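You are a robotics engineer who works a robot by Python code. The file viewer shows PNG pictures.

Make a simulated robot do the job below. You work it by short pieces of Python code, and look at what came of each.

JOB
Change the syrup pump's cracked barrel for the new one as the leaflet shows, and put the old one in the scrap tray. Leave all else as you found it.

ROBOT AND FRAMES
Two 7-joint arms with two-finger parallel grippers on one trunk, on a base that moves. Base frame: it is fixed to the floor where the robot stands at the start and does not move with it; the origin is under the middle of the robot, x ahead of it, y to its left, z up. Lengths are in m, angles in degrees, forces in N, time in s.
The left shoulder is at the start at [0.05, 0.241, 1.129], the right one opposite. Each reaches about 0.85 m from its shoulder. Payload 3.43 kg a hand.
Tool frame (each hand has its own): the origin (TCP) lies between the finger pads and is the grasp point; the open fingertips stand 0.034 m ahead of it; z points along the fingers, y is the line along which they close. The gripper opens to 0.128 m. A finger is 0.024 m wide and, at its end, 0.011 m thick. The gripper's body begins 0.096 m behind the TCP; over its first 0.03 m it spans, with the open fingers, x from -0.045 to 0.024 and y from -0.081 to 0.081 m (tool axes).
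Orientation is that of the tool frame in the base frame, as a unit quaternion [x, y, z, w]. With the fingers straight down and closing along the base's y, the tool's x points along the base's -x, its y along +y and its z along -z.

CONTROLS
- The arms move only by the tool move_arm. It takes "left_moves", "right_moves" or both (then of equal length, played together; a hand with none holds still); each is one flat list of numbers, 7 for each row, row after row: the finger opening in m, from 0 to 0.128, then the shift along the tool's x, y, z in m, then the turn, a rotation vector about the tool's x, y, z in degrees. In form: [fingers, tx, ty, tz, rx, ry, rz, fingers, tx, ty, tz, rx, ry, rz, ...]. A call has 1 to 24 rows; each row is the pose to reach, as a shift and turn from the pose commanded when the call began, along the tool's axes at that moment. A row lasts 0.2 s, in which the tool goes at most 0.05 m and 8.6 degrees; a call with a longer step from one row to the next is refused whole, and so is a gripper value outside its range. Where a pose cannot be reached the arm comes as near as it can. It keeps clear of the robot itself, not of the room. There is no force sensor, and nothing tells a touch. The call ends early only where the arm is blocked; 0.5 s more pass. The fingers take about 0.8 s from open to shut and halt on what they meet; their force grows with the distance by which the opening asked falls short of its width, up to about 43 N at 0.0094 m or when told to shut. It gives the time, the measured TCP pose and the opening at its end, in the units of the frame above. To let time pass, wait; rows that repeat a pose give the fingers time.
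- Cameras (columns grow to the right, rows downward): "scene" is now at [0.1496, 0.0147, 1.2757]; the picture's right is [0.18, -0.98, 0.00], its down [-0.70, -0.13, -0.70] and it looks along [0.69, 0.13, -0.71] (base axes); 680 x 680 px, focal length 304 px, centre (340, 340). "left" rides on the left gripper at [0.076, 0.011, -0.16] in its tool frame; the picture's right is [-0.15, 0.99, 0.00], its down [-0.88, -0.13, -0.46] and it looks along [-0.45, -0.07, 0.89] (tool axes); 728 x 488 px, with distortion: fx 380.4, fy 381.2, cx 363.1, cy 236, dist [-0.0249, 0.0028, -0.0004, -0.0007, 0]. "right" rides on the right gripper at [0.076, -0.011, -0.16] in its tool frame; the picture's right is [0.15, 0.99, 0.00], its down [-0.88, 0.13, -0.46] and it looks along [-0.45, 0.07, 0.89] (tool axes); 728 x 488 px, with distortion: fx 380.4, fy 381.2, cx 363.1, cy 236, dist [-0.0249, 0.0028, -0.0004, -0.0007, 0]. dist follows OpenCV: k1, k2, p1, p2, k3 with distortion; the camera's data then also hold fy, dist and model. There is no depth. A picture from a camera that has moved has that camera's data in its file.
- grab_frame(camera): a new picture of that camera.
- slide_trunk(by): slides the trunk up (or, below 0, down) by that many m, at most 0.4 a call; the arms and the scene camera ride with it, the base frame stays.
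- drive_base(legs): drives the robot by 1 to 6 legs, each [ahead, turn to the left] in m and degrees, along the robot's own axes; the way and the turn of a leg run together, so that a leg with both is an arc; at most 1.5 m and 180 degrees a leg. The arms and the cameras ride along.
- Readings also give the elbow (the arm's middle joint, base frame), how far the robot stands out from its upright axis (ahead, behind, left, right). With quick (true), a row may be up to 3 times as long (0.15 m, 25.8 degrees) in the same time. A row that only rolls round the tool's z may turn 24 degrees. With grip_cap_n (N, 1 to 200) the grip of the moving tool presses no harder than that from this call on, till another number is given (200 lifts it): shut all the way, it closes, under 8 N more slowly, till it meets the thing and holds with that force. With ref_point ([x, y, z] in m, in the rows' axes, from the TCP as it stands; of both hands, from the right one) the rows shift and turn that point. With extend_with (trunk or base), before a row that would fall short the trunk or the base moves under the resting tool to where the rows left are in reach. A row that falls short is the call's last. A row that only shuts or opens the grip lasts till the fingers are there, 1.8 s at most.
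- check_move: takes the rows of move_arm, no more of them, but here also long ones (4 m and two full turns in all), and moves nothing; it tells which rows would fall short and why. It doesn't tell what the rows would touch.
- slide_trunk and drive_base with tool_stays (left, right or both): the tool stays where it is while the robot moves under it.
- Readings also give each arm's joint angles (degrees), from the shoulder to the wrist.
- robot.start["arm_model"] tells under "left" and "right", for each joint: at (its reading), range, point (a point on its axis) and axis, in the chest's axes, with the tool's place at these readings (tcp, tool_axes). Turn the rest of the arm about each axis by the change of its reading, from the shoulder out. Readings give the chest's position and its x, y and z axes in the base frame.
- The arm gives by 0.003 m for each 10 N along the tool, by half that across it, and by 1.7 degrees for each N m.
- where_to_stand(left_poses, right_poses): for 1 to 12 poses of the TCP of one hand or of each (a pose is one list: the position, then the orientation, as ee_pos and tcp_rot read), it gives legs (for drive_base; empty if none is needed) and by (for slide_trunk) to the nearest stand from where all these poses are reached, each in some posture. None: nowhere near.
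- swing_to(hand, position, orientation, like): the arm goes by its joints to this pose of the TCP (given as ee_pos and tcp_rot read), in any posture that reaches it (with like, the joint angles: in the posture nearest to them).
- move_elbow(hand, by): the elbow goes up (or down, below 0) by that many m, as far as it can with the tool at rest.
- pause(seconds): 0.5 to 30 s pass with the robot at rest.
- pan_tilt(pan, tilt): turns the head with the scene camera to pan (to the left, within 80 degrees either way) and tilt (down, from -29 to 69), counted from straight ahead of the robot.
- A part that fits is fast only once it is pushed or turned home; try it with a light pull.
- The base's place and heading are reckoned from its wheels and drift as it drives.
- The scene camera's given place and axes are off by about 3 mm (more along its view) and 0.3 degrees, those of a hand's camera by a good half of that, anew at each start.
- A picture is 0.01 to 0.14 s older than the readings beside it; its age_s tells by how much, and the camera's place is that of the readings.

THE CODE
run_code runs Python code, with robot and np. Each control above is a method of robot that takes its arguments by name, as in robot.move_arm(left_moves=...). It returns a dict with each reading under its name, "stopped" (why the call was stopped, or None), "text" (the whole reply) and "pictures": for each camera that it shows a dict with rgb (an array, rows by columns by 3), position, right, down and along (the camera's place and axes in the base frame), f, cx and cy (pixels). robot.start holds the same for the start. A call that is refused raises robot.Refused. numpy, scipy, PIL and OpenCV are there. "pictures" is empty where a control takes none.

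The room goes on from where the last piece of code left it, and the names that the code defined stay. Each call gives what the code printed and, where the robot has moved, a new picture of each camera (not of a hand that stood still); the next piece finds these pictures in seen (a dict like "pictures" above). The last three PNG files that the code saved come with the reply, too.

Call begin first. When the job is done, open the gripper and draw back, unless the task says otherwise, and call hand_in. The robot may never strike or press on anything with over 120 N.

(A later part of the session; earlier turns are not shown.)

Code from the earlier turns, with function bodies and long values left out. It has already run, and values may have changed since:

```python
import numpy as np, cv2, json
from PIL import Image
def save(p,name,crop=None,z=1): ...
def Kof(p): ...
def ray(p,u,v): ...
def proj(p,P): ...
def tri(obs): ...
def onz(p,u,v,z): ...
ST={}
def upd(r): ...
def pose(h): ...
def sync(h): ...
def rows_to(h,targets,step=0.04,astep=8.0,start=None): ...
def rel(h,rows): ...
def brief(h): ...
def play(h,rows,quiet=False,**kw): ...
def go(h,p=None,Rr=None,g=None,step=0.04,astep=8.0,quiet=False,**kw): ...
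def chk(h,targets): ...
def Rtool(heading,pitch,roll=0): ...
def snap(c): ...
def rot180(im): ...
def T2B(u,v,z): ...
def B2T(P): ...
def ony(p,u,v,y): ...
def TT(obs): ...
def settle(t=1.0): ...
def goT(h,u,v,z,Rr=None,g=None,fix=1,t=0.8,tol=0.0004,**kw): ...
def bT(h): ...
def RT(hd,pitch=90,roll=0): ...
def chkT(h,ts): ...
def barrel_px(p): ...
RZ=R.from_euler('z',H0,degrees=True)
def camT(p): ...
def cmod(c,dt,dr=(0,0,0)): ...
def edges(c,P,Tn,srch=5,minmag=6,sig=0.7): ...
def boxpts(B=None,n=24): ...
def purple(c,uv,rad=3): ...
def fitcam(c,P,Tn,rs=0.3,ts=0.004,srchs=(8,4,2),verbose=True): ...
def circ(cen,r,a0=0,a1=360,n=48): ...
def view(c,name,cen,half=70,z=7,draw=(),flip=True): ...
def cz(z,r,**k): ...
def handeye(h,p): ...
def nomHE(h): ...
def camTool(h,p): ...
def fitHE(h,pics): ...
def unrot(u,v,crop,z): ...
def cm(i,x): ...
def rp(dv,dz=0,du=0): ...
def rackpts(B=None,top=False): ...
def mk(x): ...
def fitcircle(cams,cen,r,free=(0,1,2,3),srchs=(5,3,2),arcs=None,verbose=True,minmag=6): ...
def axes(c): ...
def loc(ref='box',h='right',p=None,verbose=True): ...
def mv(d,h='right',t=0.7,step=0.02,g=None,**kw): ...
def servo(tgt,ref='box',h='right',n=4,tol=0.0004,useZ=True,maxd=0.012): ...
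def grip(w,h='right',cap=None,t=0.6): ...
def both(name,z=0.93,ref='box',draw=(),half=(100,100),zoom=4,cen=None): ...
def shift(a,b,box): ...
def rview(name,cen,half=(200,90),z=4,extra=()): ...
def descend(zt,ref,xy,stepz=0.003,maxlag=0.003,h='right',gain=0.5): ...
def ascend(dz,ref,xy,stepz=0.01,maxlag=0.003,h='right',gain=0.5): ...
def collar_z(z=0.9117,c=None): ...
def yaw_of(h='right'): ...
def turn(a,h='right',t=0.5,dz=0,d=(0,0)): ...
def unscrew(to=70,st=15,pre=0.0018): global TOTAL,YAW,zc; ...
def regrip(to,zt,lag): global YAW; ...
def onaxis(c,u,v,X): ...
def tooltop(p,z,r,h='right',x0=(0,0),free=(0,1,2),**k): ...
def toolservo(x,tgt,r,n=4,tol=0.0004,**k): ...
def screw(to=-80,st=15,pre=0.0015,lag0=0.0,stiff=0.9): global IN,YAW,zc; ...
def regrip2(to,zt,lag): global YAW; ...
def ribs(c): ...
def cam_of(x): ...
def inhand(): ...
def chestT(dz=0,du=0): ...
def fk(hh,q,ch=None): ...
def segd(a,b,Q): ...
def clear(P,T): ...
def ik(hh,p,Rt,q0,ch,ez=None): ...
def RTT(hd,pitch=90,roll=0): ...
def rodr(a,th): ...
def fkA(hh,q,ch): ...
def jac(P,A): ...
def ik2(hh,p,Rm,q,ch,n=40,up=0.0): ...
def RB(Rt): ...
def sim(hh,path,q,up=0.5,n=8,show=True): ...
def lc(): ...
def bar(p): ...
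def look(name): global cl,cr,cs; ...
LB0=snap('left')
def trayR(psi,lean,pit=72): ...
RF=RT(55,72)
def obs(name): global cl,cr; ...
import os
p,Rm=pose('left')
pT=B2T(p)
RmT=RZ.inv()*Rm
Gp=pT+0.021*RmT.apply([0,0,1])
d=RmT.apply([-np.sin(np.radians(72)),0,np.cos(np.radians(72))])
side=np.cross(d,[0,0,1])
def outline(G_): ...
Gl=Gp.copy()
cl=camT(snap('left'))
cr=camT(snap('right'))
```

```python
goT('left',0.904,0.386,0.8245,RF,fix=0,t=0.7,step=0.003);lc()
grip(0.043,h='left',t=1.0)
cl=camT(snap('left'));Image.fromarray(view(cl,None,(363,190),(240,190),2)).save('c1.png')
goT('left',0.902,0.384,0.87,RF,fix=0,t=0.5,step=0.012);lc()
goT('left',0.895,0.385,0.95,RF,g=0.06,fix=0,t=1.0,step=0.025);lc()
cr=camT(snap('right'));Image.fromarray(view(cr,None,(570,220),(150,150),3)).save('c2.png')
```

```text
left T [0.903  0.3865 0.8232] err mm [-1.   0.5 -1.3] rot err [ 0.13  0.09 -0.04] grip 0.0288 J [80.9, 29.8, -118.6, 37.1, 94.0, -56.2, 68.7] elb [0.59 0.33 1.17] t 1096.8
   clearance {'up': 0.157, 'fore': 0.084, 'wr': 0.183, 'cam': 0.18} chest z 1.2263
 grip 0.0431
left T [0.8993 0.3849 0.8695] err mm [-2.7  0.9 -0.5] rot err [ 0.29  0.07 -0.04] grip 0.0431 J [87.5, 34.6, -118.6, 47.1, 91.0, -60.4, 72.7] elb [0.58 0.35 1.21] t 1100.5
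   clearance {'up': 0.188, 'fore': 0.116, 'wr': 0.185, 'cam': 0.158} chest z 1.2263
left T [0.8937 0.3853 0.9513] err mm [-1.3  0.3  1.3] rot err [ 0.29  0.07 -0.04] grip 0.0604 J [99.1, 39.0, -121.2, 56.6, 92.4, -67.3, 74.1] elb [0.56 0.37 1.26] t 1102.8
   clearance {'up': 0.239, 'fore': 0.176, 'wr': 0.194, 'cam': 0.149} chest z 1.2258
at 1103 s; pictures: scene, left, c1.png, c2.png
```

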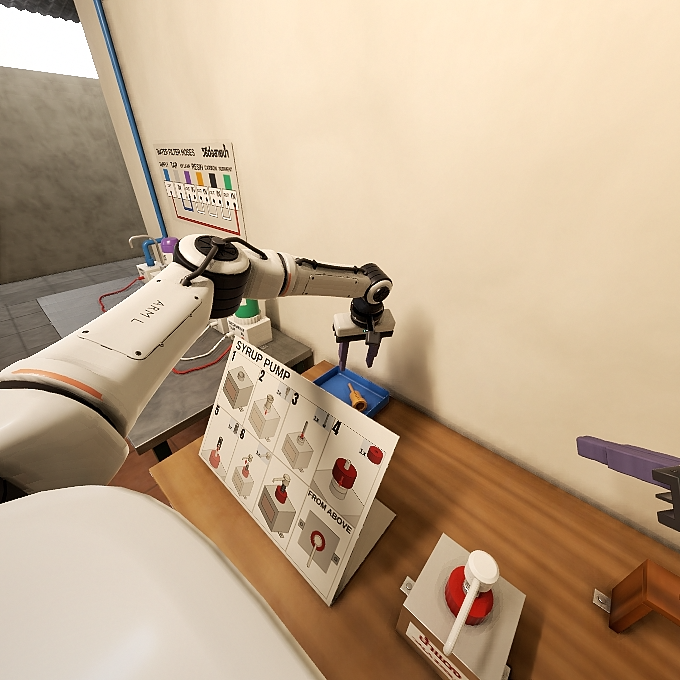

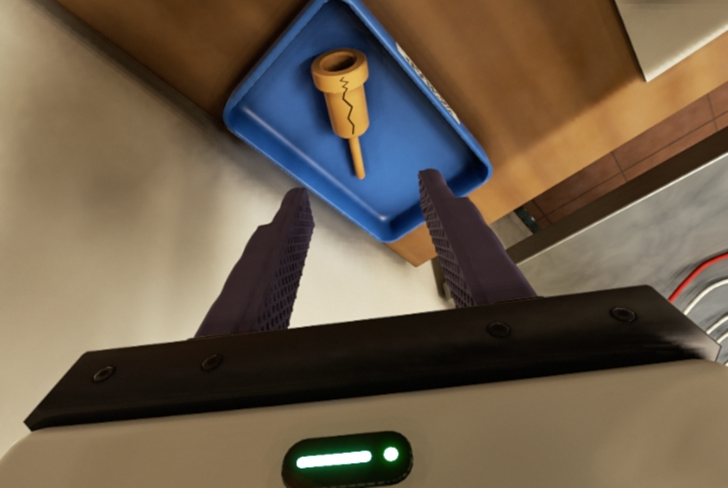

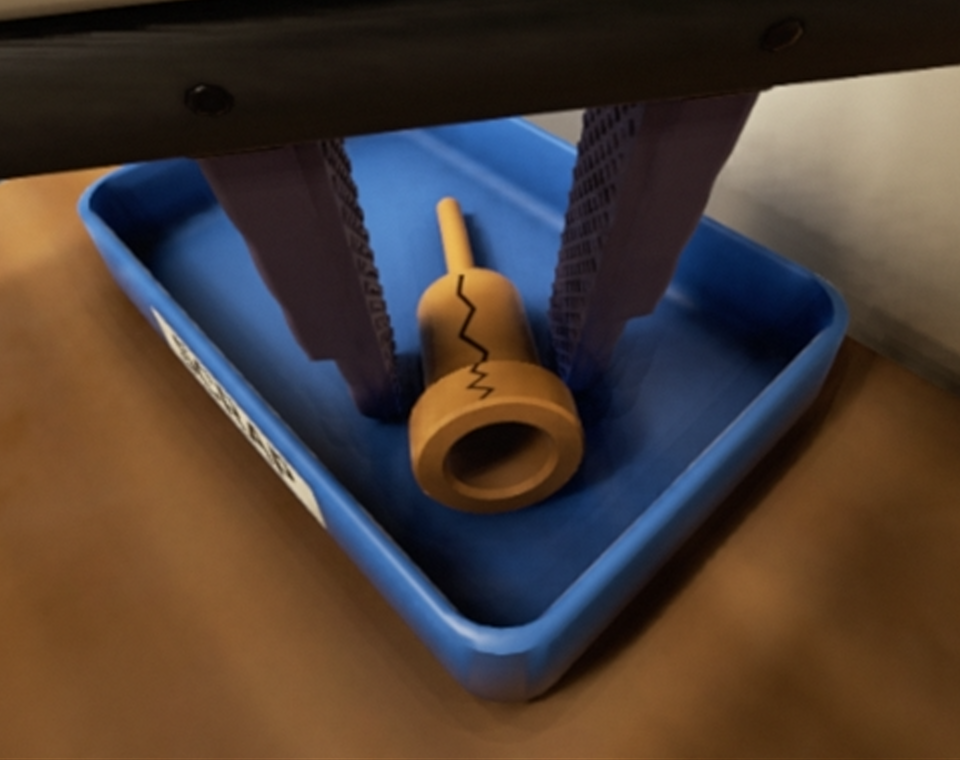

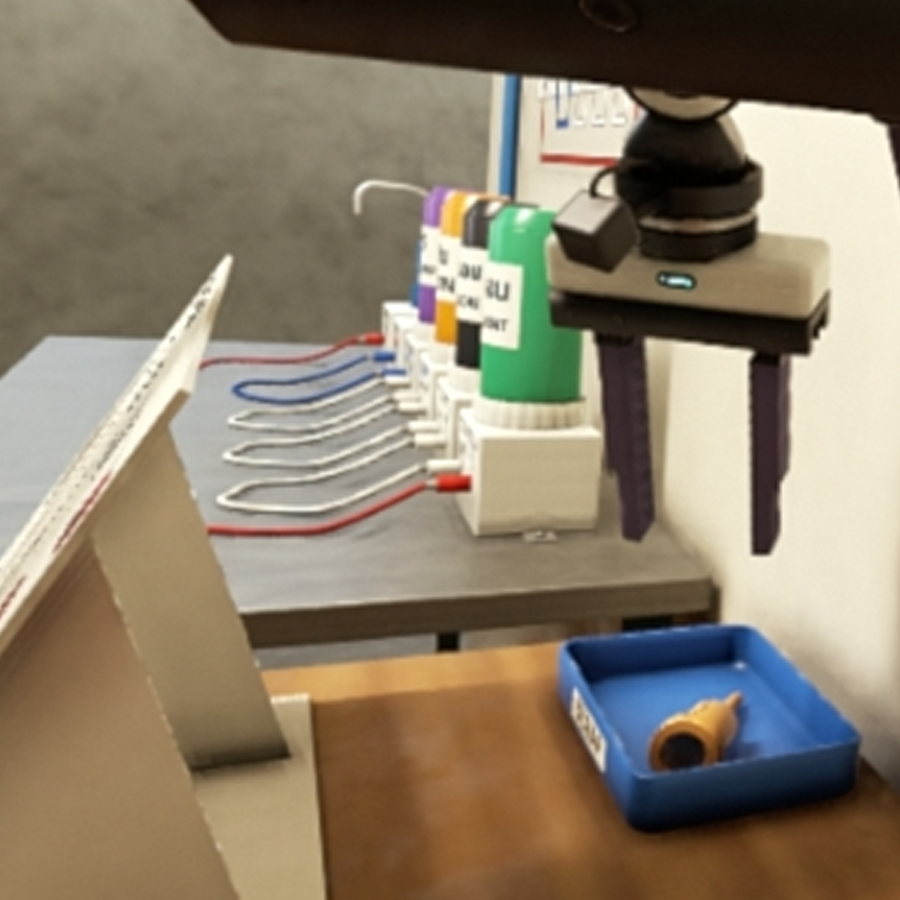

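```python
for p,a in [((0.86,0.36,1.12),(50,72,0)),((0.78,0.32,1.22),(10,75,0)),((0.62,0.34,1.25),(0,85,0))]:
    r=chkT('left',[(*p,RT(*a))])
    if 'every' not in r['text']: break
    rr=goT('left',*p,RT(*a),fix=0,t=0.5,step=0.03);lc()
    if rr['stopped']:break
grip(0.10,h='left')
goT('right',0.76,-0.14,1.13,RT(25,65),fix=0,t=0.5)
goT('right',0.635,-0.012,1.12,RT(0),g=0.10,fix=0,t=0.8)
pr=snap('right');Image.fromarray(view(camT(pr),None,[0.60,0.05,0.92],(220,150),3)).save('c1.png')
goT('right',0.58,-0.34,1.20,RT(0),fix=0,t=0.5)
upd(robot.pan_tilt(pan=8,tilt=42));settle(2.0)
ps=snap('scene');Image.fromarray(cv2.resize(ps['rgb'][250:620,0:680],None,fx=2.5,fy=2.5,interpolation=cv2.INTER_CUBIC)).save('c2.png')
print(ST['left_grip_width'],ST['right_grip_width'])
```

```text
every row is in reach
left T [0.8572 0.3615 1.1197] err mm [-2.8  1.5 -0.3] rot err [ 0.14 -0.01 -0.18] grip 0.0604 J [119.2, 44.7, -117.8, 70.0, 93.9, -85.2, 71.4] elb [0.52 0.4  1.33] t 1104.9
   clearance {'up': 0.326, 'fore': 0.297, 'wr': 0.195, 'cam': 0.227} chest z 1.226
every row is in reach
left T [0.7787 0.3226 1.2185] err mm [-1.3  2.6 -1.5] rot err [ 0.15  0.25 -0.13] grip 0.0604 J [132.3, 55.2, -109.8, 84.6, 102.5, -96.1, 37.0] elb [0.46 0.43 1.35] t 1107.0
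   clearance {'up': 0.37, 'fore': 0.363, 'wr': 0.202, 'cam': 0.309} chest z 1.2244
every row is in reach
left T [0.6172 0.3395 1.2493] err mm [-2.8 -0.5 -0.7] rot err [0.06 0.23 0.06] grip 0.0604 J [152.8, 70.1, -114.6, 102.5, 115.6, -115.5, 34.5] elb [0.38 0.47 1.33] t 1109.1
   clearance {'up': 0.403, 'fore': 0.406, 'wr': 0.213, 'cam': 0.388} chest z 1.2237
 grip 0.0999
right T [ 0.7598 -0.14    1.1311] err mm [-0.2  0.   1.1] rot err [-0.13 -0.07  0.03] grip 0.0 J [108.7, 35.8, -90.0, 107.2, -90.6, 78.9, -132.4] elb [ 0.56 -0.46  1.31] t 1112.4
right T [ 0.6339 -0.0124  1.1173] err mm [-1.1 -0.4 -2.7] rot err [-0.13  0.09  0.39] grip 0.0998 J [111.0, 6.8, -89.0, 93.7, -68.9, 92.1, -93.3] elb [ 0.6  -0.31  1.34] t 1114.7
right T [ 0.5802 -0.3435  1.2015] err mm [ 0.2 -3.5  1.5] rot err [ 0.11  0.02 -0.08] grip 0.0998 J [120.6, 65.8, -80.7, 118.6, -58.9, 115.1, -119.4] elb [ 0.43 -0.57  1.3 ] t 1117.5
0.0999 0.0998
at 1121 s; pictures: scene, right, left, c1.png, c2.png
```

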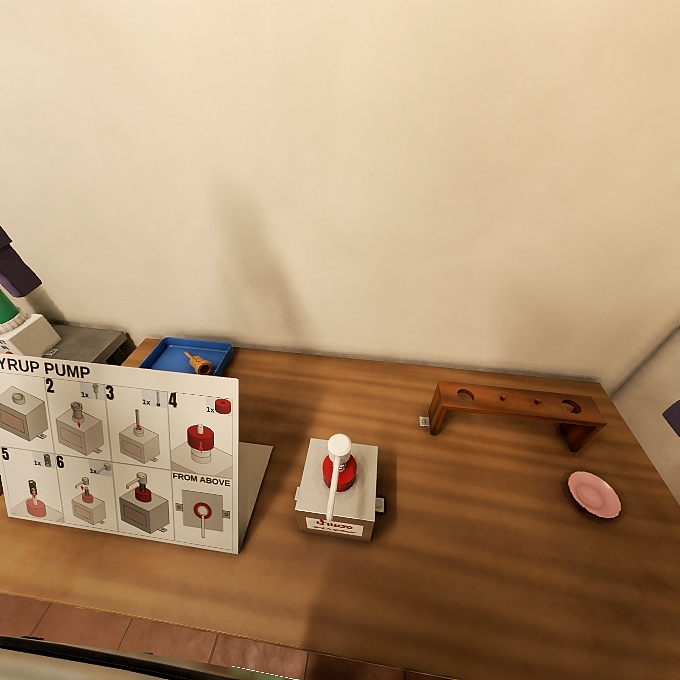

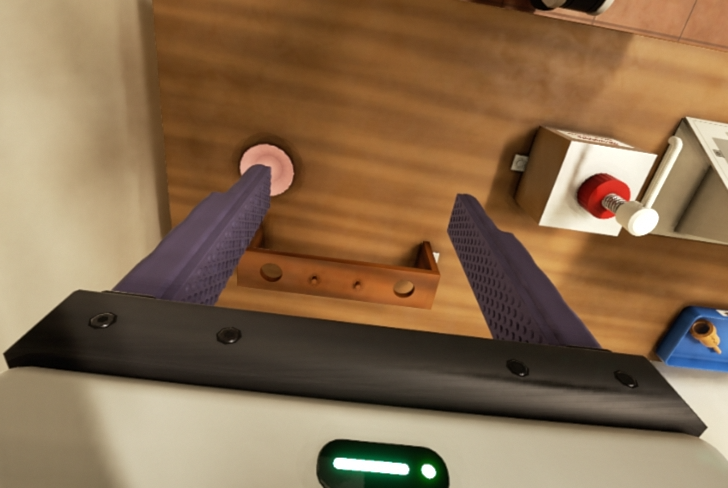

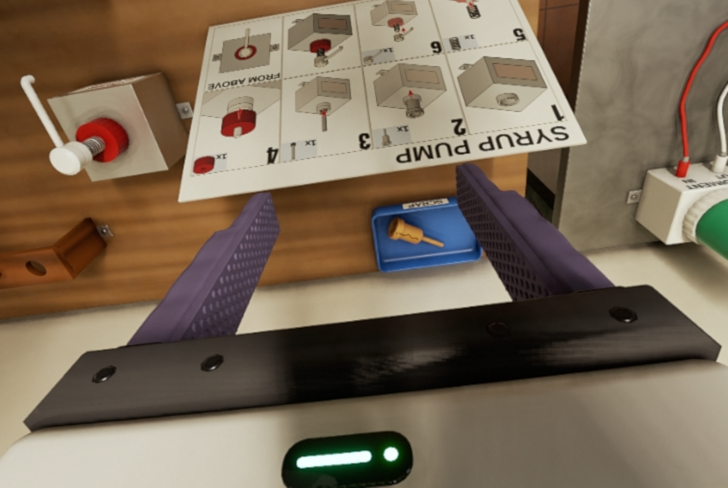

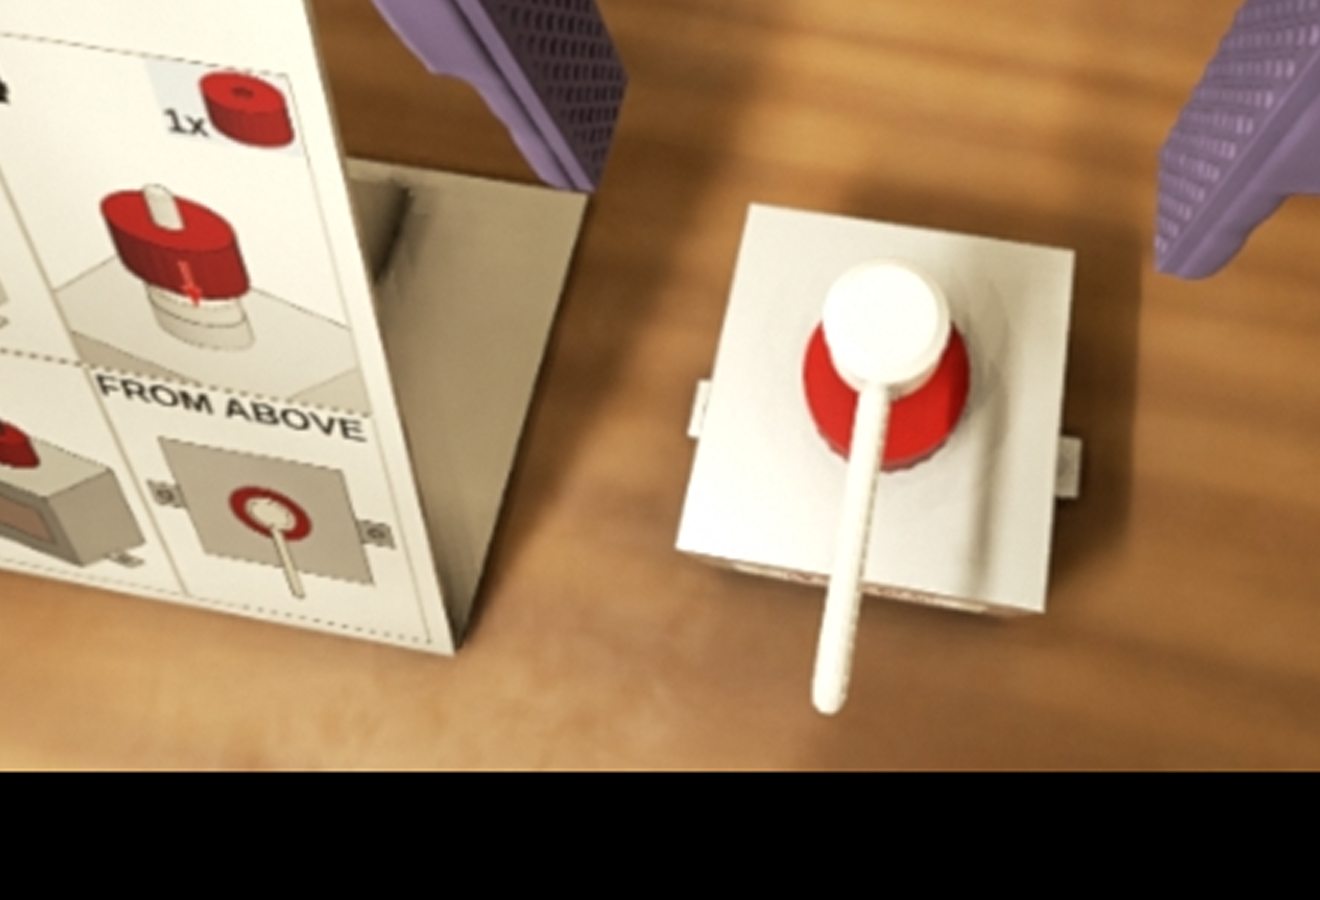

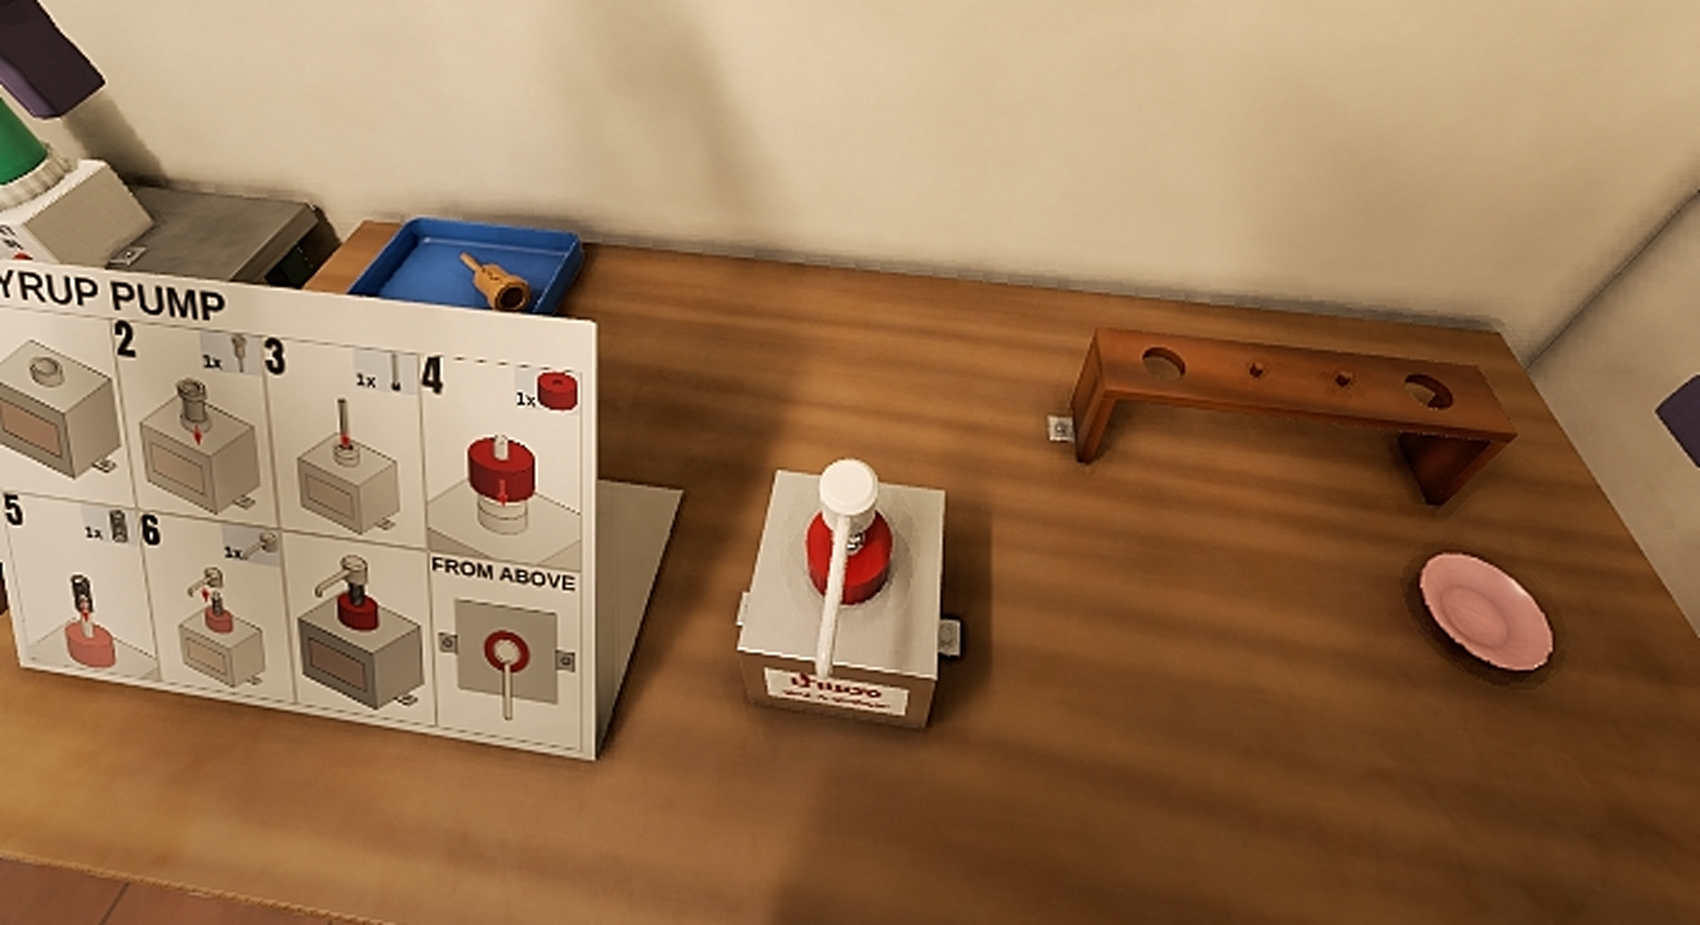

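Request:
hand_in()

```text
Handed in.
```

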